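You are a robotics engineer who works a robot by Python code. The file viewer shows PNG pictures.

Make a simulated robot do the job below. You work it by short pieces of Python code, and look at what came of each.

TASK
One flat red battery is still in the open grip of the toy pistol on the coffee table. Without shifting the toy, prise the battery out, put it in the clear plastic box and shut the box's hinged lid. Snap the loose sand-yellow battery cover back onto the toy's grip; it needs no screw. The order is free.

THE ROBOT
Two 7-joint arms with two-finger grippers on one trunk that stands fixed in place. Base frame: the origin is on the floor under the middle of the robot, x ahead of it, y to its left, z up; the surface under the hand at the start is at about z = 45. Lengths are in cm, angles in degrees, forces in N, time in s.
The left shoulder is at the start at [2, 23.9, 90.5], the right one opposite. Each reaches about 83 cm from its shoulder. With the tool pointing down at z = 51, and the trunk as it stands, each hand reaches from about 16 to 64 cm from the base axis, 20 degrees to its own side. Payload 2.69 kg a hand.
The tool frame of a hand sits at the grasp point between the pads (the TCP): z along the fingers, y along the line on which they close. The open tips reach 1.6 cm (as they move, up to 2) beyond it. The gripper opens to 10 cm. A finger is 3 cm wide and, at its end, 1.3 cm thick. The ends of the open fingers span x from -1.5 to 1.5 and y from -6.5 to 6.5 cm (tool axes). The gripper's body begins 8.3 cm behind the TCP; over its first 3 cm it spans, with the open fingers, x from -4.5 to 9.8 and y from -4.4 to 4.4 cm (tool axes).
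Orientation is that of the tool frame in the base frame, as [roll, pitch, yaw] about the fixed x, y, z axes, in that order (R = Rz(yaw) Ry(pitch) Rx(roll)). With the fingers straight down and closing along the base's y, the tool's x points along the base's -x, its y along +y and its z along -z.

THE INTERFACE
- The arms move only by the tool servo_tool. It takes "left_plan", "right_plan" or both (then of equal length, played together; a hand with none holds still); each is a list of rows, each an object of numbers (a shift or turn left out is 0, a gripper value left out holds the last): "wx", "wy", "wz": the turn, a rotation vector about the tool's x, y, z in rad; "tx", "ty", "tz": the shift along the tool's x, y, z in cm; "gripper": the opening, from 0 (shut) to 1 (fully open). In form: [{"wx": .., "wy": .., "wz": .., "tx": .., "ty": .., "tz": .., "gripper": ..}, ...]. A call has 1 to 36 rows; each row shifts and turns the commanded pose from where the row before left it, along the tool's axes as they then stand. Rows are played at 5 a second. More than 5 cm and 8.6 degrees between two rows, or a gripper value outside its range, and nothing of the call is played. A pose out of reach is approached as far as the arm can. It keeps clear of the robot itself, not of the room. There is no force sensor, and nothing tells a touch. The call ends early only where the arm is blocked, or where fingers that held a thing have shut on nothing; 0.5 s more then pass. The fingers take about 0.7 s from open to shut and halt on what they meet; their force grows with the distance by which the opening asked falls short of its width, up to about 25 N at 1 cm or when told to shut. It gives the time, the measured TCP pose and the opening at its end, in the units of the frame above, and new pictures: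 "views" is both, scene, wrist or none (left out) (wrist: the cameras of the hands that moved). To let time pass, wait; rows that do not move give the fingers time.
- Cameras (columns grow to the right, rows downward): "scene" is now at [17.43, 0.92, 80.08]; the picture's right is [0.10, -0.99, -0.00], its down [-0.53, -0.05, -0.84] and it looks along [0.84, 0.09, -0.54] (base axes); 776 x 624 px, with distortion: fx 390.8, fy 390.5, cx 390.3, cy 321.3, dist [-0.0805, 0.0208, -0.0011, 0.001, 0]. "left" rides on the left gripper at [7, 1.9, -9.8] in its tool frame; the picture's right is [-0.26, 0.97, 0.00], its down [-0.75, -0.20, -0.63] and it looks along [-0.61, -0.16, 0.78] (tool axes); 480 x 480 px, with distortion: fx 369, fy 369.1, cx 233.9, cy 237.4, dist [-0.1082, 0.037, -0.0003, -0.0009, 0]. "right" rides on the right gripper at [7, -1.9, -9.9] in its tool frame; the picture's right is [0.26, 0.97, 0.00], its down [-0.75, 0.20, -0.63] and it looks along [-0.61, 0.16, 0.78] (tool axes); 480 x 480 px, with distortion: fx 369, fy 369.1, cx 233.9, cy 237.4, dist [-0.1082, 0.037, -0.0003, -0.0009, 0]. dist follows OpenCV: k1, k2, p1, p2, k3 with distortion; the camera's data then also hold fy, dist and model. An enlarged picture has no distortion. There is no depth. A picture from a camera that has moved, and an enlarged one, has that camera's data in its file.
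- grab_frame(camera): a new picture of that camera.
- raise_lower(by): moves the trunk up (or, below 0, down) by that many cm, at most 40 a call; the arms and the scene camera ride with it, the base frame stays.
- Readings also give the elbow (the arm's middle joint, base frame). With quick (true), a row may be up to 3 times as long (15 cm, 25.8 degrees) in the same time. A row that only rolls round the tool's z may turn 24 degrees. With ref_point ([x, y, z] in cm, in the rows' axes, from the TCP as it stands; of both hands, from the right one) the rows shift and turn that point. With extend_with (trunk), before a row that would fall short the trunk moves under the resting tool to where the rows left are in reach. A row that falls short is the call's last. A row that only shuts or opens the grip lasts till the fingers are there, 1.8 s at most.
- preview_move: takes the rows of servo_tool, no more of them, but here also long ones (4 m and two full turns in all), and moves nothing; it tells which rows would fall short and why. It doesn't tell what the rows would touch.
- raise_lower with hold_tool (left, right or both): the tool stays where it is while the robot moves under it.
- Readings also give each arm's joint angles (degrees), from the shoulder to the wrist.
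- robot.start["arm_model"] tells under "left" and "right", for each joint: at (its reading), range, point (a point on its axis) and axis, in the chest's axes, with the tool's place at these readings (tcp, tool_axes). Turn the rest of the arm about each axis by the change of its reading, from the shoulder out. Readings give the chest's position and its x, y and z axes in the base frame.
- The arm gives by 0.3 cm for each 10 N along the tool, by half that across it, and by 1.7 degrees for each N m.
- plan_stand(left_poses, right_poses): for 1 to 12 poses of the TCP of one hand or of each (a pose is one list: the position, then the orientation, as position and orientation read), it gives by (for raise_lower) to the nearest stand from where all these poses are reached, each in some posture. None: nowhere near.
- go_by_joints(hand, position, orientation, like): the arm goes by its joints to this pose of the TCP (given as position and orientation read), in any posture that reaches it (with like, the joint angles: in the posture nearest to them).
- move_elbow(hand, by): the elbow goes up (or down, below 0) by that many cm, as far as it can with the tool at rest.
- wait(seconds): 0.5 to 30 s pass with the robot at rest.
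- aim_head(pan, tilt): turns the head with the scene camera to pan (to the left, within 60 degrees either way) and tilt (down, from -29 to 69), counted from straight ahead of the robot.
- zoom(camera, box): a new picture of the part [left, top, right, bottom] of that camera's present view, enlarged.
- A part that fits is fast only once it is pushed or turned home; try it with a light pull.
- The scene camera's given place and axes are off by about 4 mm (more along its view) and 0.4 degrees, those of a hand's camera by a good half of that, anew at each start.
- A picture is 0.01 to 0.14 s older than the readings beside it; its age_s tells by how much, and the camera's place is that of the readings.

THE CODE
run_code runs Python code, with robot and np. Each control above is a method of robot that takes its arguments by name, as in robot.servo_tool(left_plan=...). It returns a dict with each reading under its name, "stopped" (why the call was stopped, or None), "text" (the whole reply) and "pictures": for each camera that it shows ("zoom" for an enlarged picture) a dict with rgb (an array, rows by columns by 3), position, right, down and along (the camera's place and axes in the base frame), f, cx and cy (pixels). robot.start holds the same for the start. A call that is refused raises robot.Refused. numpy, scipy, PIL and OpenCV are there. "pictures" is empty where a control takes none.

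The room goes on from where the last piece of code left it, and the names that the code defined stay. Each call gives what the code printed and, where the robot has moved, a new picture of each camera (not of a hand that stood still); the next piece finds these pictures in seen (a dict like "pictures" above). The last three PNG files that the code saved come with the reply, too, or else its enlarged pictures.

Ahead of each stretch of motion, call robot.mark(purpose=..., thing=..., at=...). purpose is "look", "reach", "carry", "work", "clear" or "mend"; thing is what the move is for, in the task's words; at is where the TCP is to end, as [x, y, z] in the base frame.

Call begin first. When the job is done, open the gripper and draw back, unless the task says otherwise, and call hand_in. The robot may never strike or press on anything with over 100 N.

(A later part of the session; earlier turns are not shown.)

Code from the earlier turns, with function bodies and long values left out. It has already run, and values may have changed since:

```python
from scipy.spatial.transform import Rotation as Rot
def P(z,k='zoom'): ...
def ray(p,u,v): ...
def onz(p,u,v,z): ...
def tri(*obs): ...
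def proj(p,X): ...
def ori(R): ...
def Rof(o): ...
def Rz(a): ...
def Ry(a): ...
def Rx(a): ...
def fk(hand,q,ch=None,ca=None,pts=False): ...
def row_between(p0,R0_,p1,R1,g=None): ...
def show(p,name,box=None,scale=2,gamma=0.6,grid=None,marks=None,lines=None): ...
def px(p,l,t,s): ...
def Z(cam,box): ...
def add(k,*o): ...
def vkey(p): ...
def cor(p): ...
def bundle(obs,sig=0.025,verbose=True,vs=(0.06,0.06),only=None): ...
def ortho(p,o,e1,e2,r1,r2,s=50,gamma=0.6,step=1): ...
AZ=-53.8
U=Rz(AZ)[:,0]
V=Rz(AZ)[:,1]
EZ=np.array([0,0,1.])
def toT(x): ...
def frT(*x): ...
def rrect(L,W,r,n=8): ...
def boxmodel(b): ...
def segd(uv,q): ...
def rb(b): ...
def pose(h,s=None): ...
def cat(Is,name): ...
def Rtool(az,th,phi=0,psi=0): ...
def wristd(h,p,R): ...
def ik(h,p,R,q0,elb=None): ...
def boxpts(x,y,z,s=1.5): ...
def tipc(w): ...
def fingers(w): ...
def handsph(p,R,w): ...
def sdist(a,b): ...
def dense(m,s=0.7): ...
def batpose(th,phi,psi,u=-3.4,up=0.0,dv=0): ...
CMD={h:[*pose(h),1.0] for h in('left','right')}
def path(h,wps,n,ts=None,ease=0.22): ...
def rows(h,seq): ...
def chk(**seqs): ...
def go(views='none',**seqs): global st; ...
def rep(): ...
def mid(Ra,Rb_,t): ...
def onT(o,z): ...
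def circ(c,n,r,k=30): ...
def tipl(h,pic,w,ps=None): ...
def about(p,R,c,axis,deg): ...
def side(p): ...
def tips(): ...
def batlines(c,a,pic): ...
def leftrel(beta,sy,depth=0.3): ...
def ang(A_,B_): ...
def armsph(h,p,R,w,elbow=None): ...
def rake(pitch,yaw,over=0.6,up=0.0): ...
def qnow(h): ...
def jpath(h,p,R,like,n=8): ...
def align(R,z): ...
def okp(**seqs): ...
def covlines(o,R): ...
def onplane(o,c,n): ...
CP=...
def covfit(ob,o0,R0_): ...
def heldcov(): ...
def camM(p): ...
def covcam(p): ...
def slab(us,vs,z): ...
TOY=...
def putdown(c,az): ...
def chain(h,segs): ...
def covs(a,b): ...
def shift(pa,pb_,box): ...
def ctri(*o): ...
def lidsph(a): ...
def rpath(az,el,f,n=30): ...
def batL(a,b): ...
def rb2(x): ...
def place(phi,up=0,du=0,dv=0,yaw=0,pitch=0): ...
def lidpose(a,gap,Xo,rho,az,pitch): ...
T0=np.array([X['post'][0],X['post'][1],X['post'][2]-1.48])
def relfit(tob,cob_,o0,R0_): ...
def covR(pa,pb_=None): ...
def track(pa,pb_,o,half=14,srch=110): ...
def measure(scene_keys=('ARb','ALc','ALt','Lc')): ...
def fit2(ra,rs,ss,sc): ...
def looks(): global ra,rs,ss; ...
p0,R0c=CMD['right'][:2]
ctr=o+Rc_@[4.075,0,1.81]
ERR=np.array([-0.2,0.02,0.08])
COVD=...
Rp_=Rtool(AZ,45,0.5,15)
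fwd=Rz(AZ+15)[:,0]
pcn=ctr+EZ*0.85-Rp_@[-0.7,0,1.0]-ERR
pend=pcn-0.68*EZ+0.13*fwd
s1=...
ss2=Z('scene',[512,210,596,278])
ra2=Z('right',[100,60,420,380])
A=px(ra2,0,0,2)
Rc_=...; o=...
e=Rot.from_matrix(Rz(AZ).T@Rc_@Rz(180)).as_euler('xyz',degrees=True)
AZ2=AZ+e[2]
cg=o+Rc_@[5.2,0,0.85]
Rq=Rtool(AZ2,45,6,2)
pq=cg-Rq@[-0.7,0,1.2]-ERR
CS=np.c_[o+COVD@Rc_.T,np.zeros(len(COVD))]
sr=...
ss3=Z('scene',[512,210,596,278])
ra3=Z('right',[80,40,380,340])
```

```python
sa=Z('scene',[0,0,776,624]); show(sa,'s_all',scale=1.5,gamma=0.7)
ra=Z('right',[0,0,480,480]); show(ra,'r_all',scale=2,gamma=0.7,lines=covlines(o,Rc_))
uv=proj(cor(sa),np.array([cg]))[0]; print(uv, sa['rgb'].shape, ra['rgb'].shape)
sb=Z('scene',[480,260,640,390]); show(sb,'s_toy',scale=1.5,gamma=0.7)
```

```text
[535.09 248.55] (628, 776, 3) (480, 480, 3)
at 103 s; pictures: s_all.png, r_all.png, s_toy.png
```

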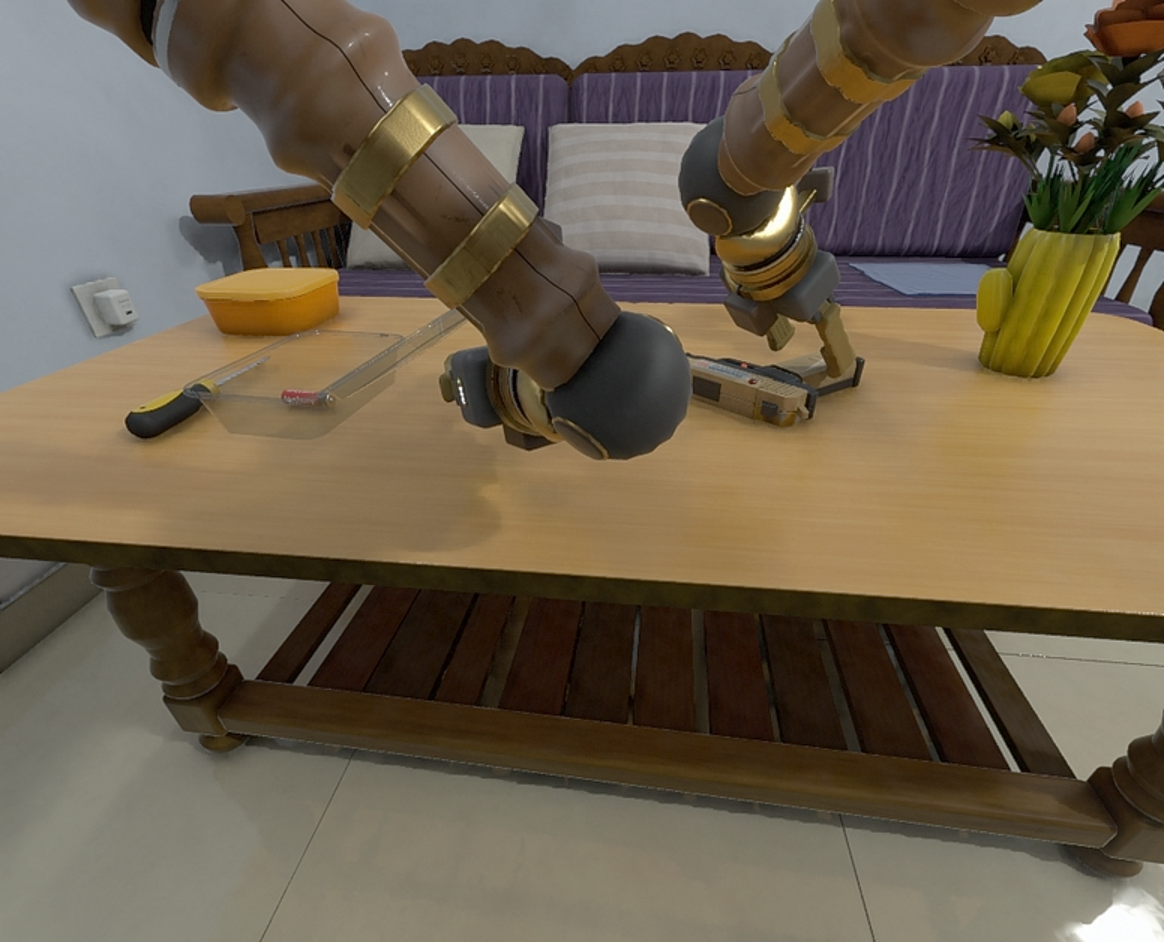

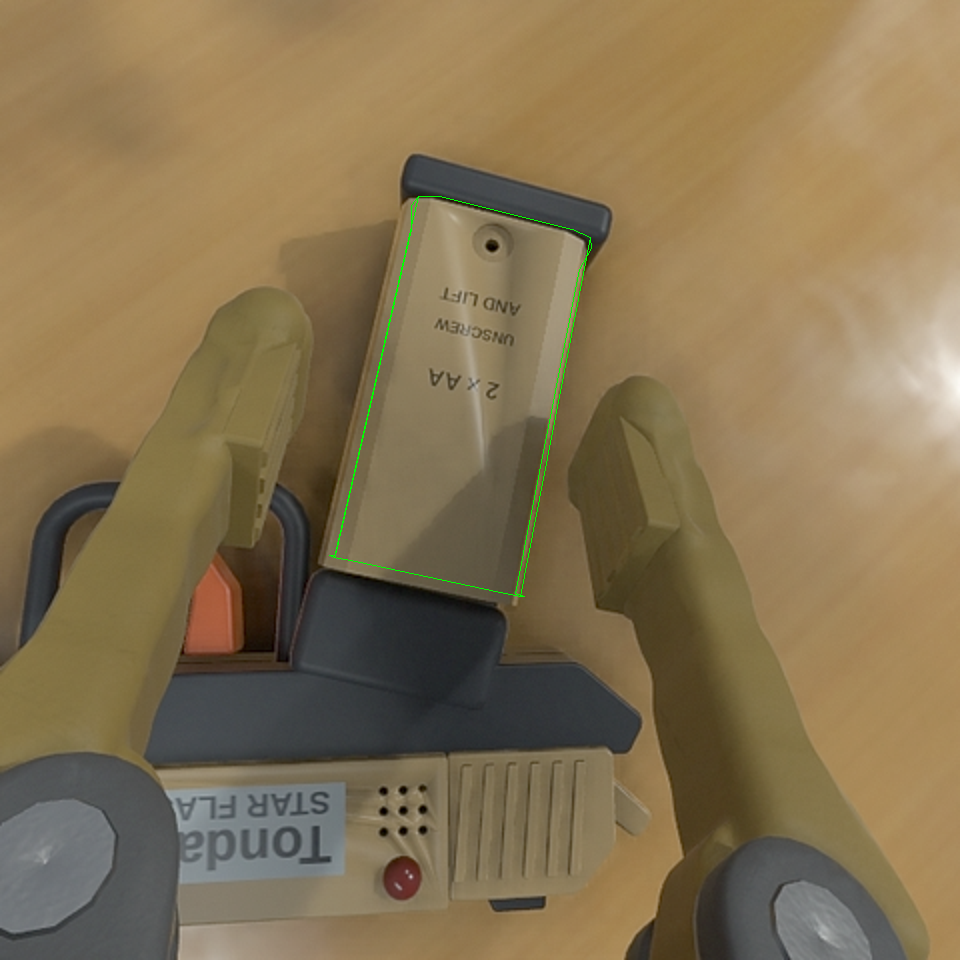

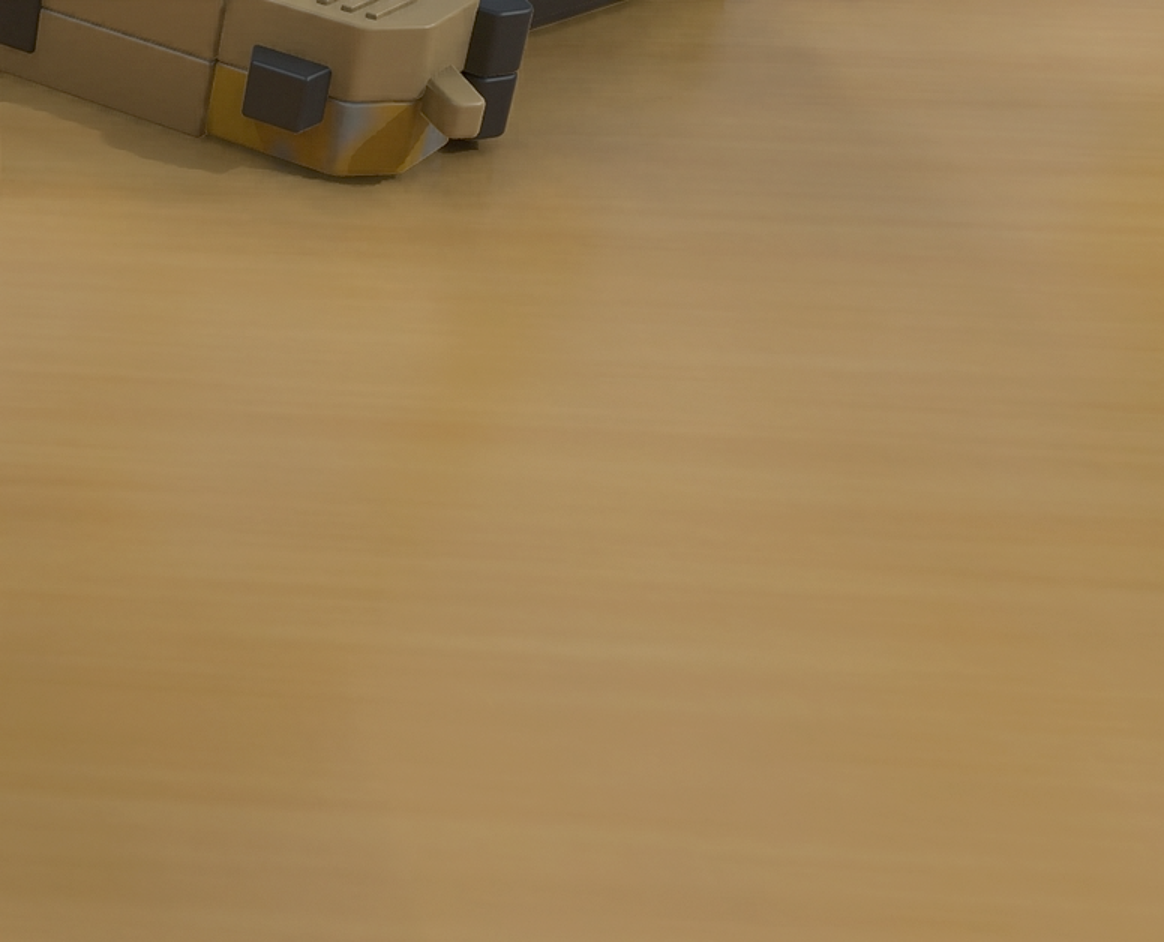

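```python
q=px(ra3,0,0,2)
ob=[('hole',q(535,258)),('Rc',q(398,179)),('Rt',q(434,180)),('Lt',q(655,233)),('Lc',q(687,250)),('ARs',q(248,783)),('ARc',q(257,785)),('ARt',q(292,793)),('ALt',q(533,843)),('ALc',q(567,851))]
o2,R2=covfit(ob,o,Rc_)
print(o2,R2, o, np.degrees(np.arctan2(-R2[1,0],-R2[0,0])))
p,R=pose('right')
print('tcp in cover frame',R2.T@(p-o2), Rc_.T@(p-o))
print('planned tcp in cover frame',R2.T@(pq+ERR-o2), Rc_.T@(pq+ERR-o))
print(R2.T@R)
show(cor(ra3),'r3',scale=2,gamma=0.7,lines=covlines(o2,R2)+[(l,(255,0,0)) for l in covlines(o,Rc_)])
sb=Z('scene',[480,200,600,296]); show(cor(sb),'s_toy',scale=1.5,gamma=0.7,lines=covlines(o2,R2))
show(cor(sb),'s_toy0',scale=1.5,gamma=0.7)
```

```text
fit res 0.016
[ 73.99 -18.84  46.25] [[-0.63 -0.78  0.01]
 [ 0.78 -0.63 -0.  ]
 [ 0.01  0.01  1.  ]] [ 74.09 -18.73  46.14] -51.19455034987091
tcp in cover frame [ 5.65 -0.07  3.88] [5.65 0.06 3.95]
planned tcp in cover frame [5.58 0.01 2.01] [5.57 0.16 2.08]
[[-0.7  -0.03 -0.71]
 [ 0.06  0.99 -0.09]
 [ 0.71 -0.11 -0.7 ]]
at 103 s; pictures: r3.png, s_toy.png, s_toy0.png
```

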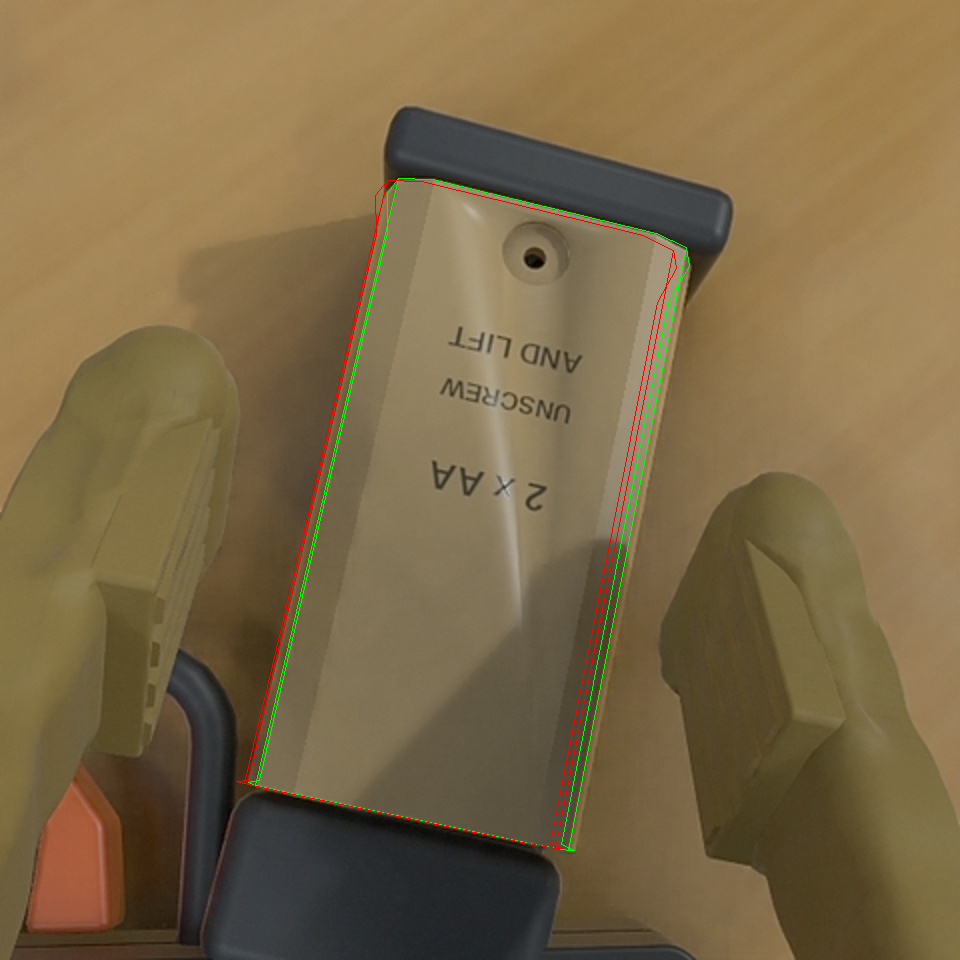

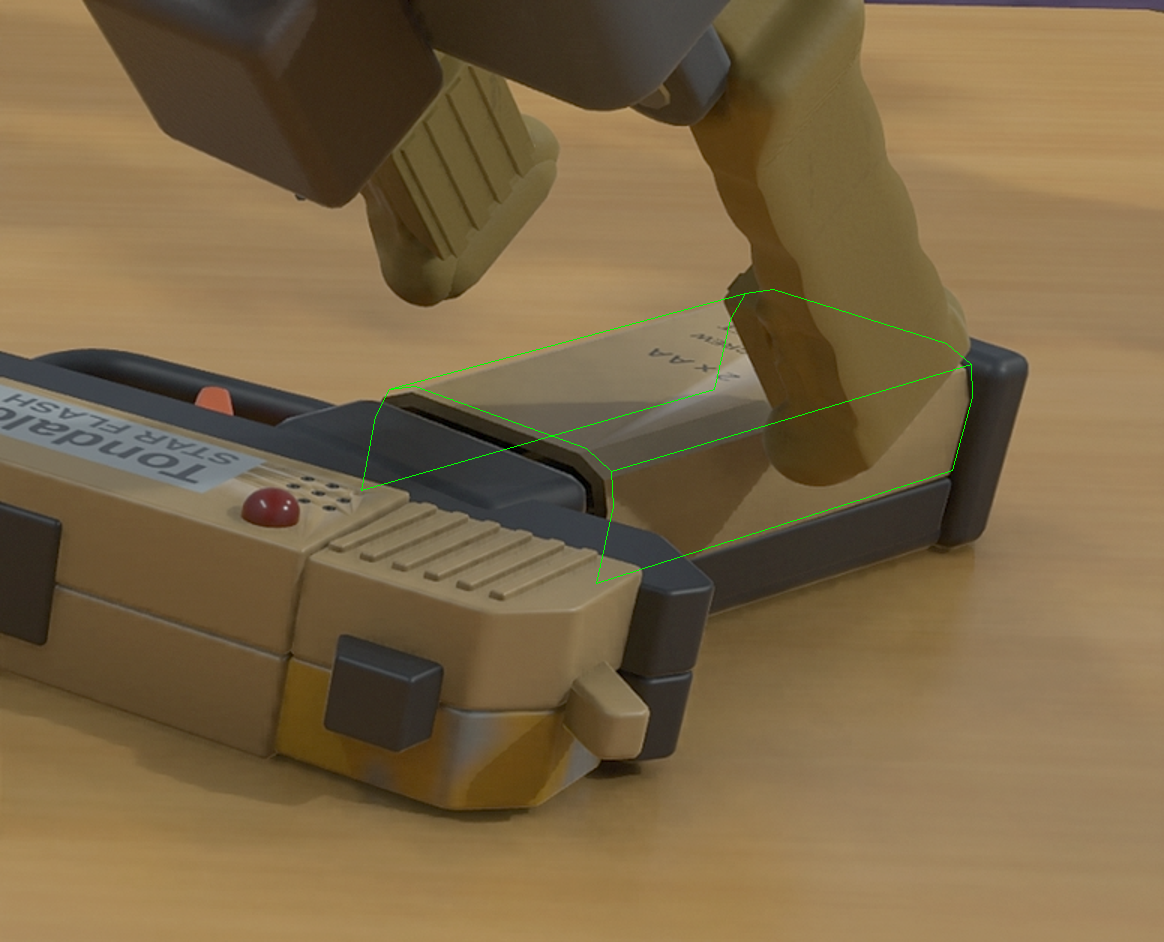

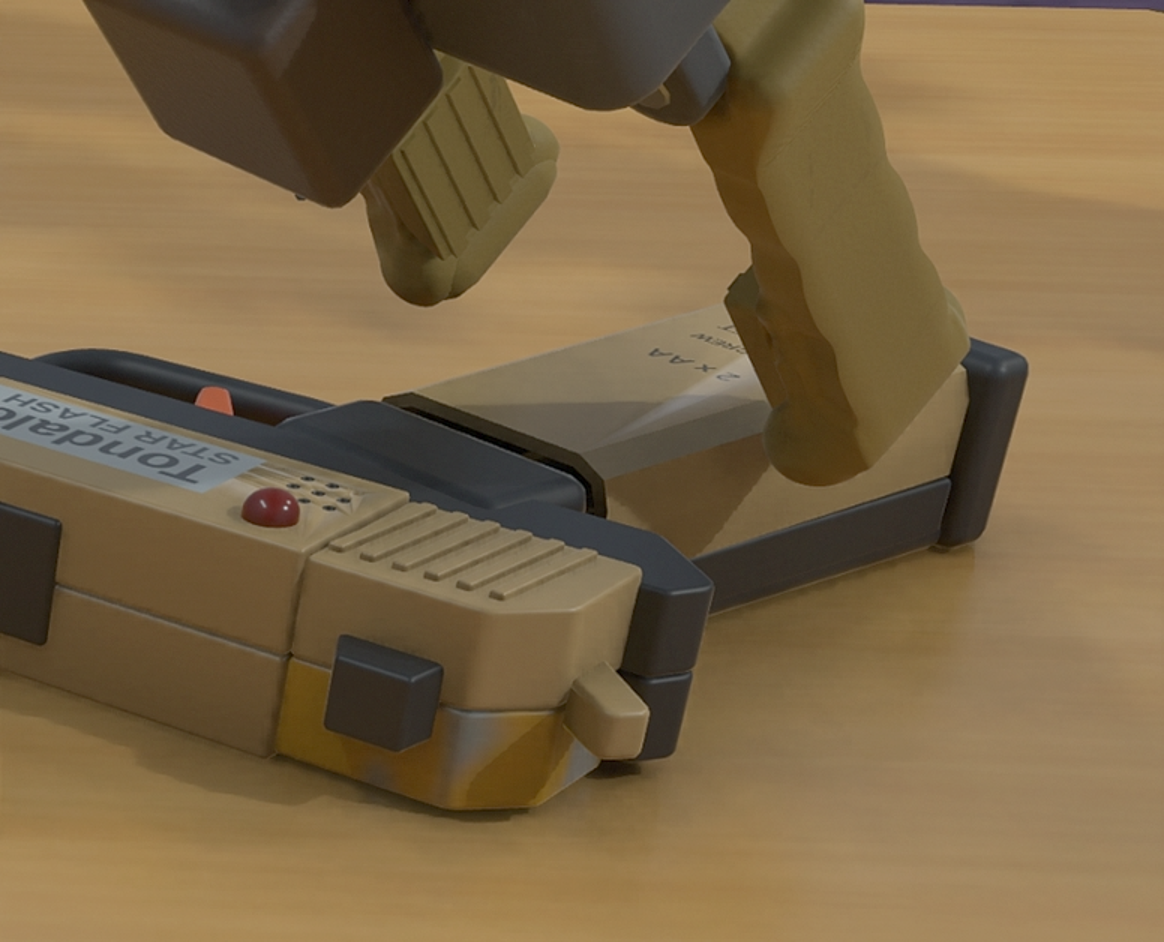

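```python
for th,phi,psi,cx in [(45,6,2,5.6),(45,6,3,5.7),(46,6,2,5.7),(47,6,2,5.6),(48,5,2,5.6),(46,7,2,5.7),(44,6,2,5.7)]:
    R=Rtool(AZ2,th,phi,psi)
    c=o2+R2@[cx-0.55,0.0,0.95]
    p=c-R@[-0.4,0,1.15]
    print(th,phi,psi,cx,R2.T@(p-o2),wristd('right',p-ERR,R).round(2))
print(wristd('right',*CMD['right'][:2]))
```

```text
45 6 2 5.6 [5.59 0.14 2.03] 63.06
45 6 3 5.7 [5.69 0.15 2.03] 62.8
46 6 2 5.7 [5.71 0.14 2.02] 63.01
47 6 2 5.6 [5.62 0.14 2.01] 63.04
48 5 2 5.6 [5.64 0.12 2.01] 63.26
46 7 2 5.7 [5.71 0.16 2.02] 62.78
44 6 2 5.7 [5.67 0.14 2.04] 63.04
62.762702949434875
at 103 s; pictures: none, as the robot has not moved
```

```python
Rq=Rtool(AZ2,45,6,2.3)
pq=o2+R2@[5.7-0.55,0.0,0.95]-Rq@[-0.4,0,1.15]-np.array([-0.17,0.1,0.06])
print(pq,wristd('right',pq,Rq))
sq=path('right',[(pq,Rq,0.50)],4)
sq=[(p,R,0.54) for p,R,g in sq[:-1]]+[(sq[-1][0],sq[-1][1],0.50)]
okp(right=sq)
robot.mark(purpose='reach',thing='battery cover (for the light pull check)',at=list(pq))
go(right=sq)
p,R=pose('right'); print(R2.T@(p-o2))
ra4=Z('right',[100,80,400,380]); show(cor(ra4),'r4',scale=2,gamma=0.7)
sb4=Z('scene',[480,200,600,296]); show(cor(sb4),'s4',scale=1.5,gamma=0.7)
```

```text
[ 70.5  -14.6   48.26] 62.89749611131039
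left t 104.4 [57.89 14.96 50.94] err [-0.03  0.08 -0.01] [ 0.1   0.21 -0.2 ] w 0.01 q [95.9, -0.2, 41.5, 85.6, -136.8, -96.7, -37.0] elb [34.39, 22.06, 78.46]
right t 104.4 [ 70.3  -14.47  48.41] err [-0.2   0.13  0.15] [-0.18  0.64 -0.58] w 5.01 q [91.8, -18.0, 4.6, 30.0, -58.8, -52.4, -76.6] elb [32.56, -13.51, 75.38]
[5.73 0.15 2.13]
at 104 s; pictures: scene, right, r4.png, s4.png
```

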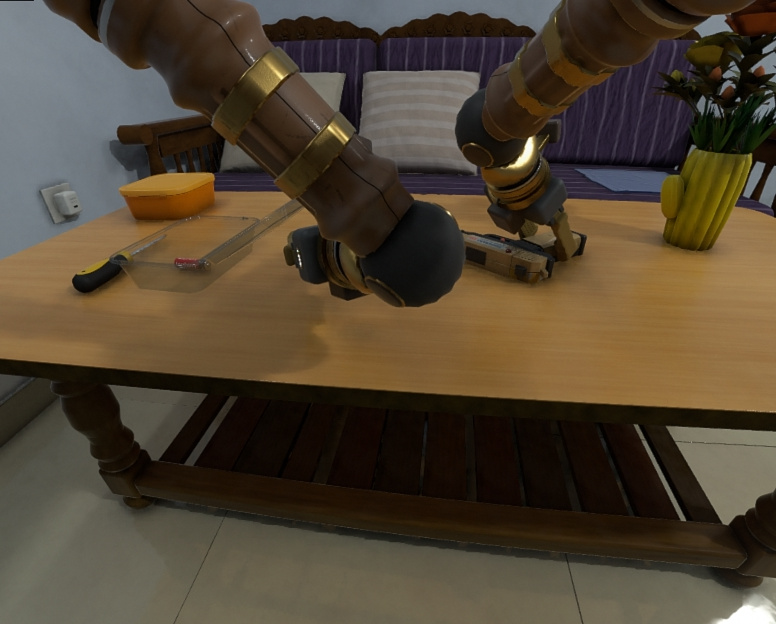

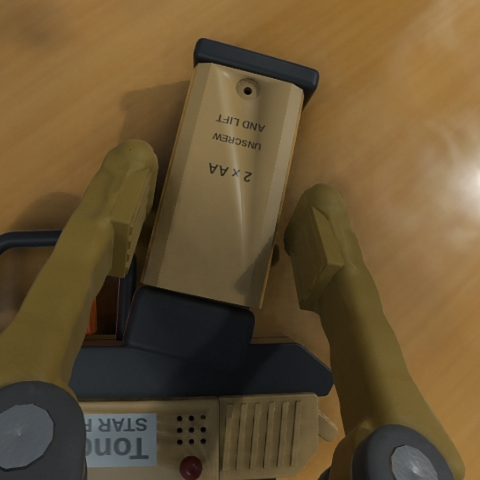

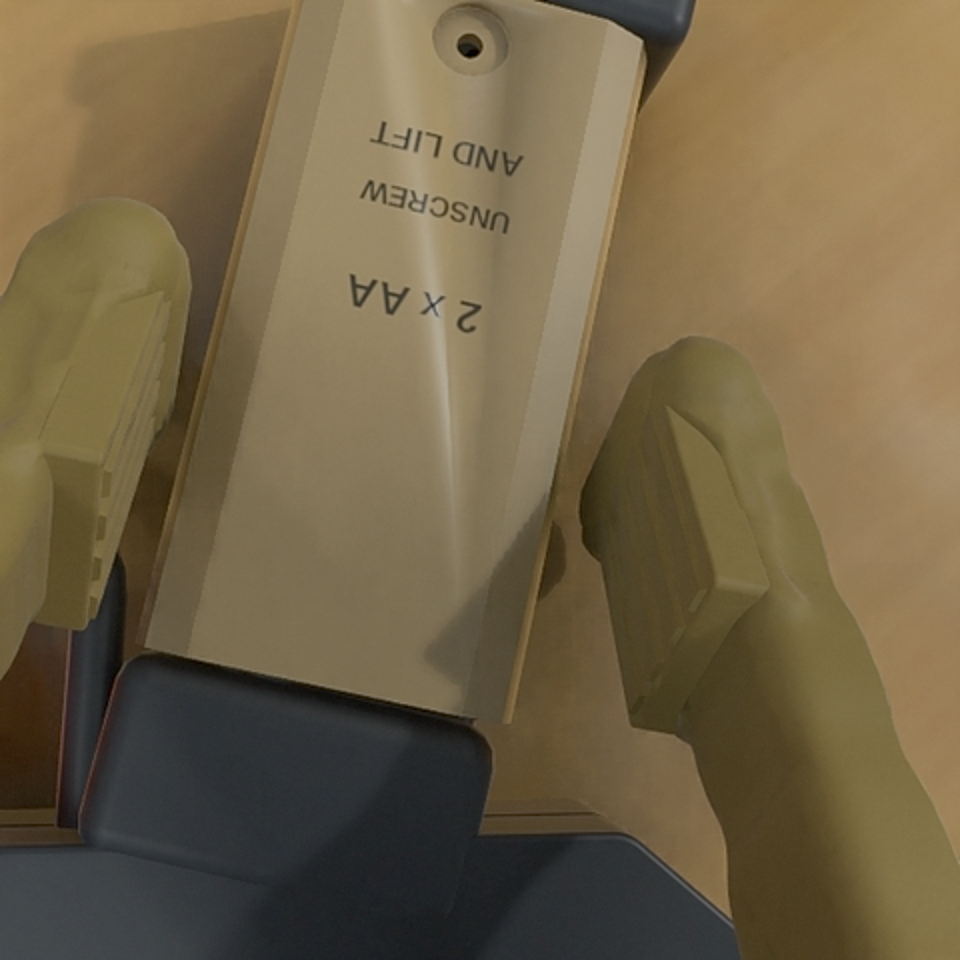

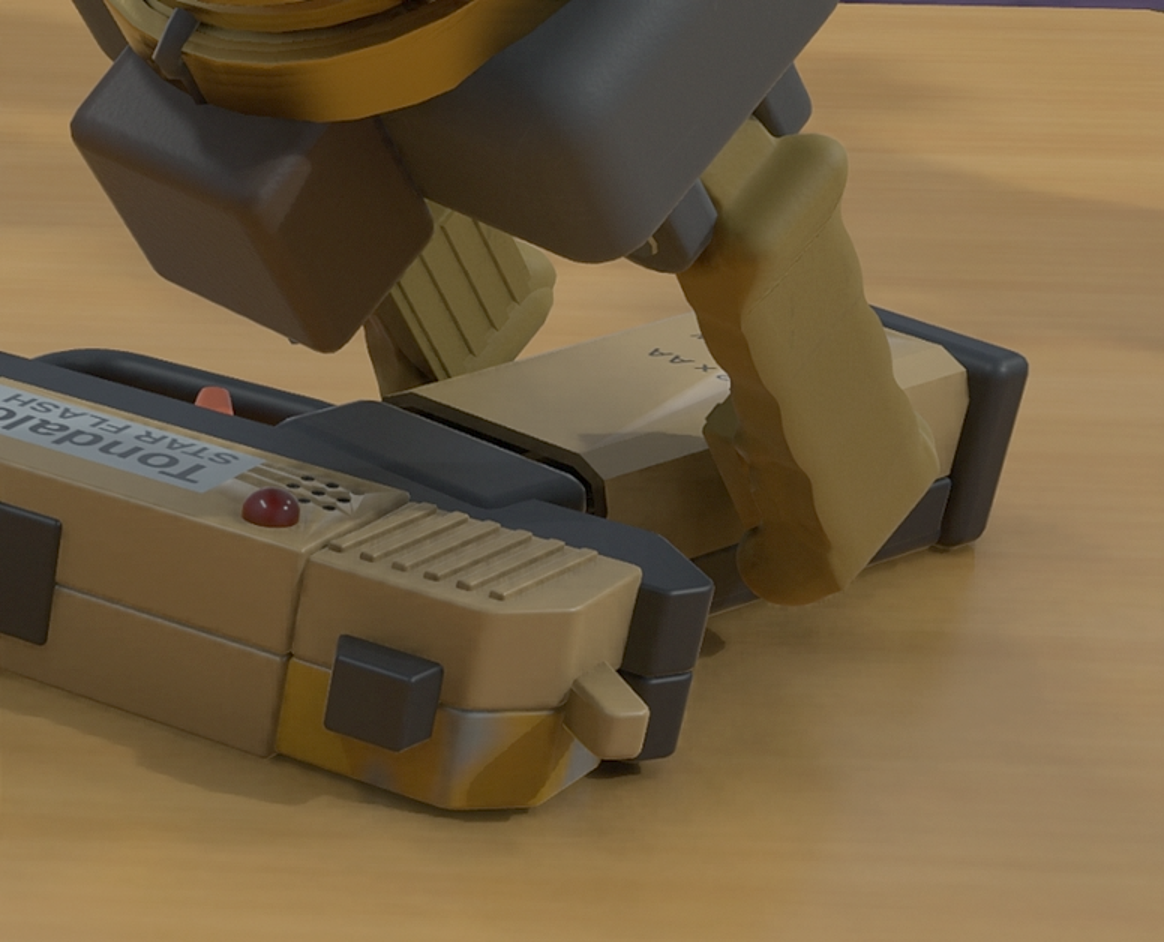

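```python
robot.mark(purpose='work',thing='battery cover: light pull to check the snap',at=list(pq+[0,0,0.3]))
sq=[(pq,Rq,0.385),(pq+[0,0,0.15],Rq,0.385),(pq+[0,0,0.3],Rq,0.385)]
go(right=sq)
ra5=Z('right',[100,80,400,380]); show(cor(ra5),'r5',scale=2,gamma=0.7)
sb5=Z('scene',[480,200,600,296]); show(cor(sb5),'s5',scale=1.5,gamma=0.7)
```

```text
left t 105.7 [57.89 14.96 50.93] err [-0.03  0.08 -0.02] [ 0.1   0.21 -0.3 ] w 0.01 q [95.9, -0.2, 41.5, 85.6, -136.8, -96.7, -37.0] elb [34.39, 22.06, 78.46]
right t 105.7 [ 70.09 -14.61  48.76] err [-0.41 -0.01  0.2 ] [-0.22  0.35 -0.66] w 4.37 q [92.8, -18.1, 4.3, 31.6, -59.0, -51.9, -75.6] elb [32.68, -13.74, 75.77]
at 106 s; pictures: scene, right, r5.png, s5.png
```

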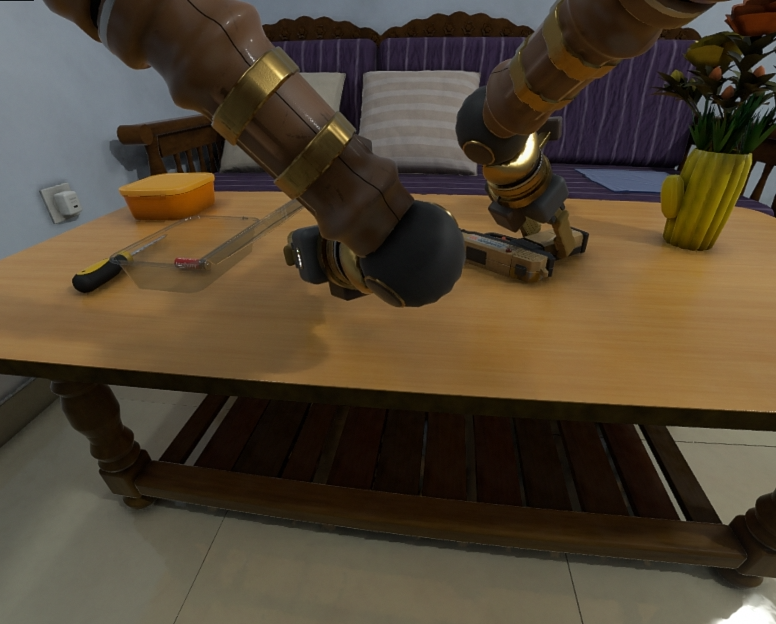

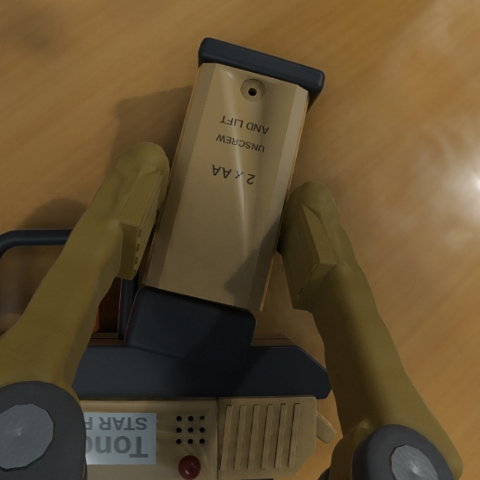

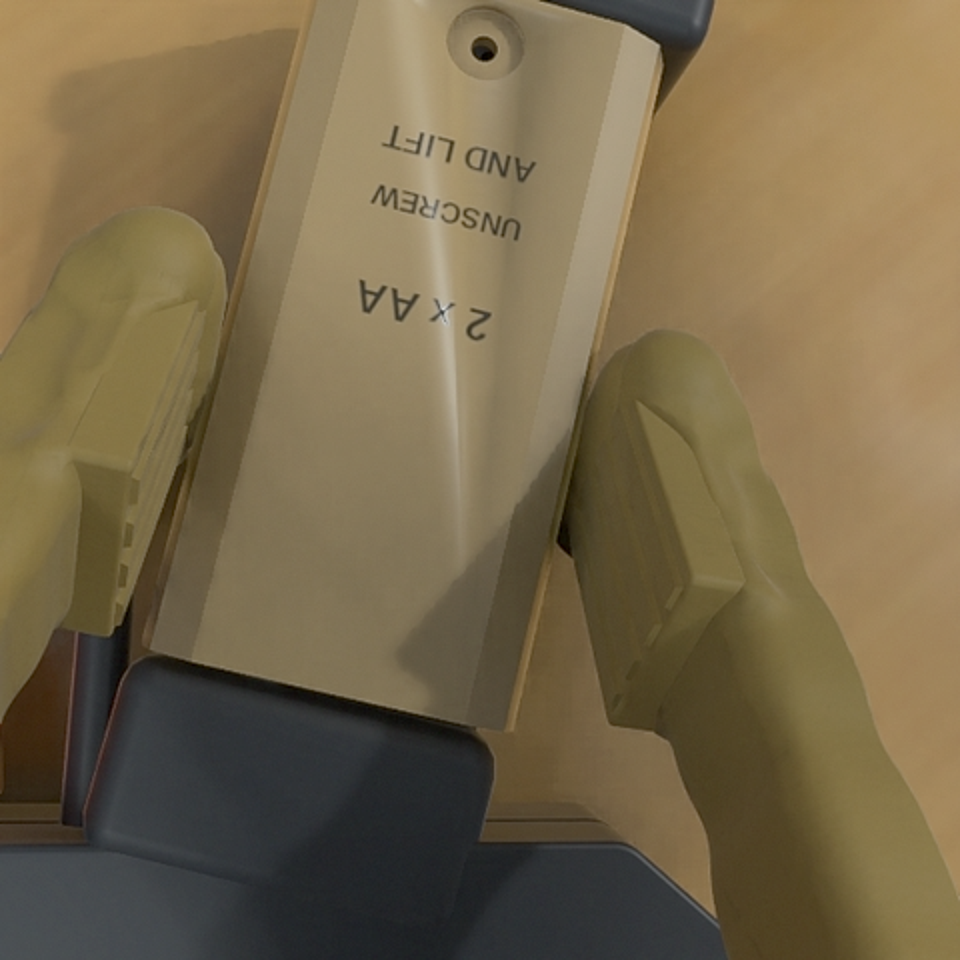

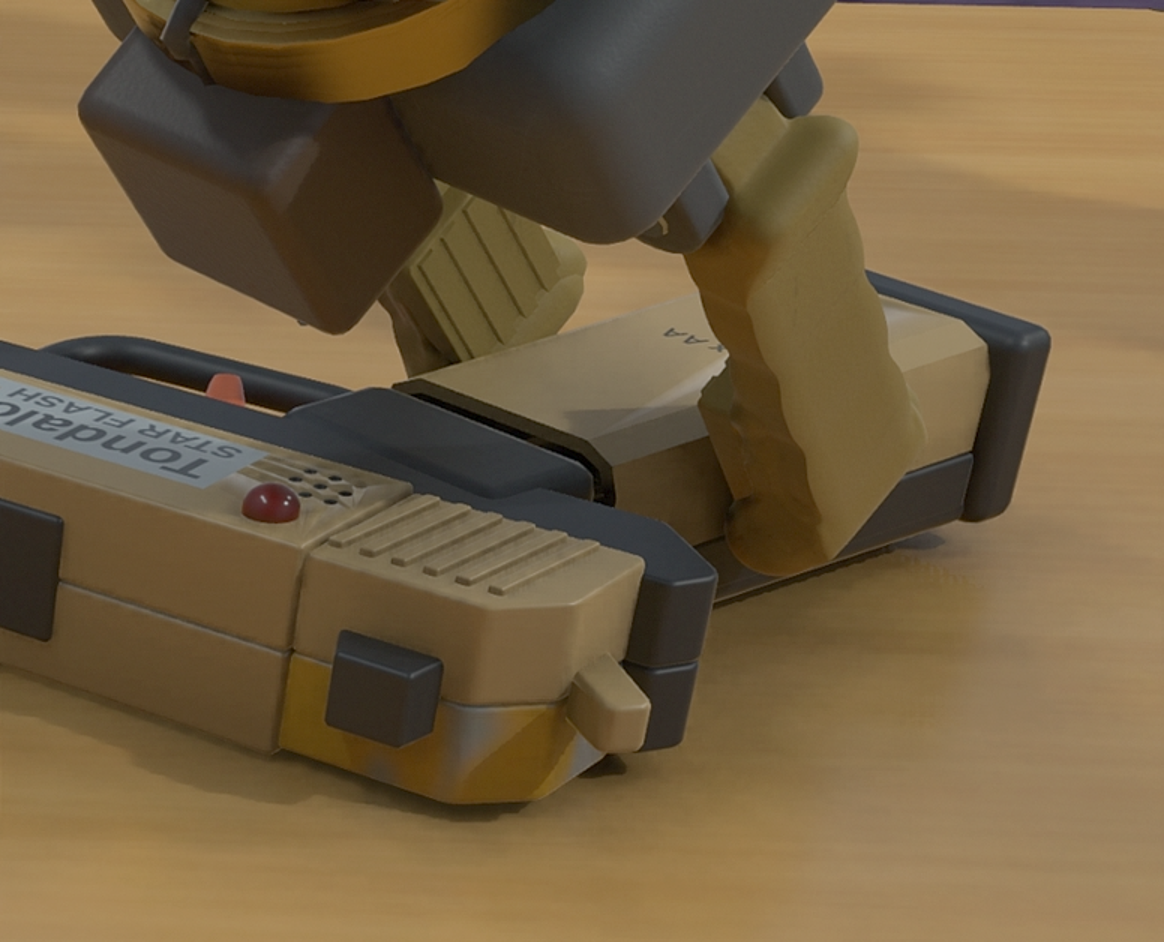

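```python
pl=pq+[0,0,-0.08]
robot.mark(purpose='work',thing='battery cover: end of the light pull',at=list(pl))
go(right=[(pq+[0,0,0.1],Rq,0.385),(pl,Rq,0.385)])
prest=np.array([56,-19,60.]); Rrest=Rtool(-30,42)
save=list(CMD['right'])
CMD['right']=[pl,Rq,0.52]
s2=path('right',[(pl+[-0.1,0.05,3.2],Rq,0.52),(pl+[-2.5,-0.3,6.5],mid(Rq,Rrest,0.15) if mid.__code__.co_argcount>2 else Rq,0.7),(prest,Rrest,1.0)],10,ts=[0.3,0.5,1.0])
CMD['right']=save
sq=[(pl,Rq,0.52)]+s2
chk(right=sq)
for w in sq: print(w[0],round(w[2],2))
```

```text
left t 106.4 [57.88 14.96 50.94] err [-0.04  0.08 -0.01] [ 0.1   0.21 -0.2 ] w 0.01 q [95.9, -0.2, 41.5, 85.6, -136.8, -96.7, -37.0] elb [34.39, 22.06, 78.46]
right t 106.4 [ 70.24 -14.53  48.44] err [-0.26  0.07  0.26] [-0.17  0.3  -0.59] w 4.37 q [92.1, -18.1, 4.2, 30.8, -59.0, -52.0, -75.7] elb [32.66, -13.74, 75.47]
right 11 max step 3.82 4.91 wrist 62.92
every row is in reach
arm-arm [ 7.2  7.3  7.8  7.9  8.1  8.7 10.  11.8 11.7 11.6 11.8]
right box [15.4 15.4 15.6 16.2 17.2 18.8 20.2 22.2 25.1 27.3 27.7] low 45.7
[ 70.5  -14.6   48.18] 0.52
[ 70.5  -14.59  48.4 ] 0.52
[ 70.48 -14.57  49.19] 0.52
[ 70.43 -14.55  50.66] 0.52
[ 69.92 -14.61  52.52] 0.58
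[ 68.   -14.9   54.68] 0.7
[ 65.76 -15.45  56.33] 0.78
[ 62.94 -16.37  57.83] 0.85
[ 59.56 -17.62  59.1 ] 0.93
[ 56.93 -18.63  59.8 ] 0.98
[ 56. -19.  60.] 1.0
at 106 s; pictures: scene, right
```

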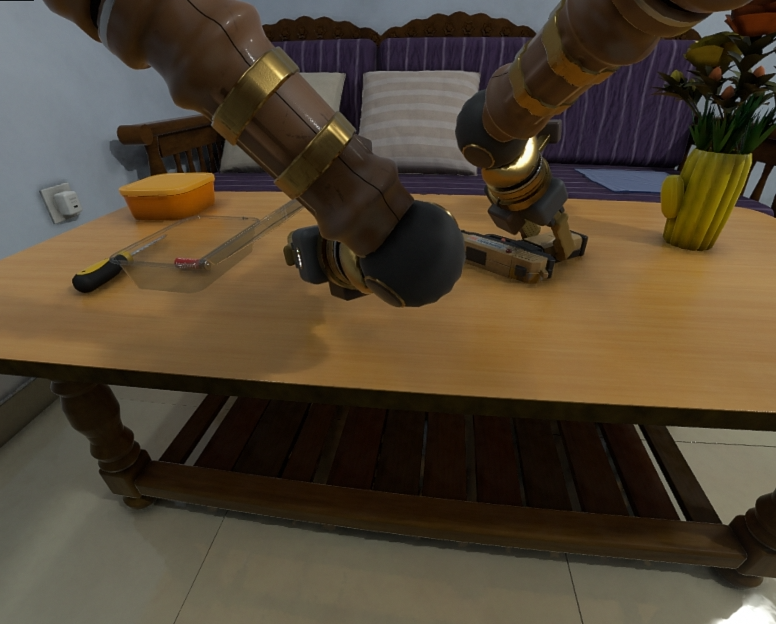

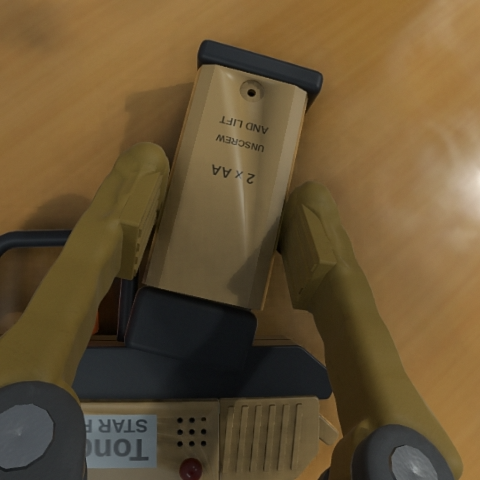

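```python
sb6=Z('scene',[480,200,600,296]); show(cor(sb6),'s6',scale=1.5,gamma=0.7)
robot.mark(purpose='clear',thing='battery cover on the toy',at=list(prest))
go(right=sq)
sb7=Z('scene',[480,200,600,296]); show(cor(sb7),'s7',scale=1.5,gamma=0.7)
la=Z('left',[0,0,480,480]); show(cor(la),'l7',scale=2,gamma=0.8)
```

```text
left t 110.1 [57.89 14.96 50.94] err [-0.03  0.08 -0.01] [ 0.1   0.21 -0.2 ] w 0.01 q [95.8, -0.3, 41.5, 85.5, -136.8, -96.6, -37.0] elb [34.39, 22.06, 78.46]
right t 110.1 [ 55.68 -18.86  59.98] err [-0.32  0.14 -0.02] [-0.   0.  -0.2] w 9.81 q [139.6, -11.1, 12.0, 105.8, -90.1, -28.9, -51.6] elb [24.77, -16.92, 99.73]
at 110 s; pictures: scene, right, s6.png, s7.png, l7.png
```

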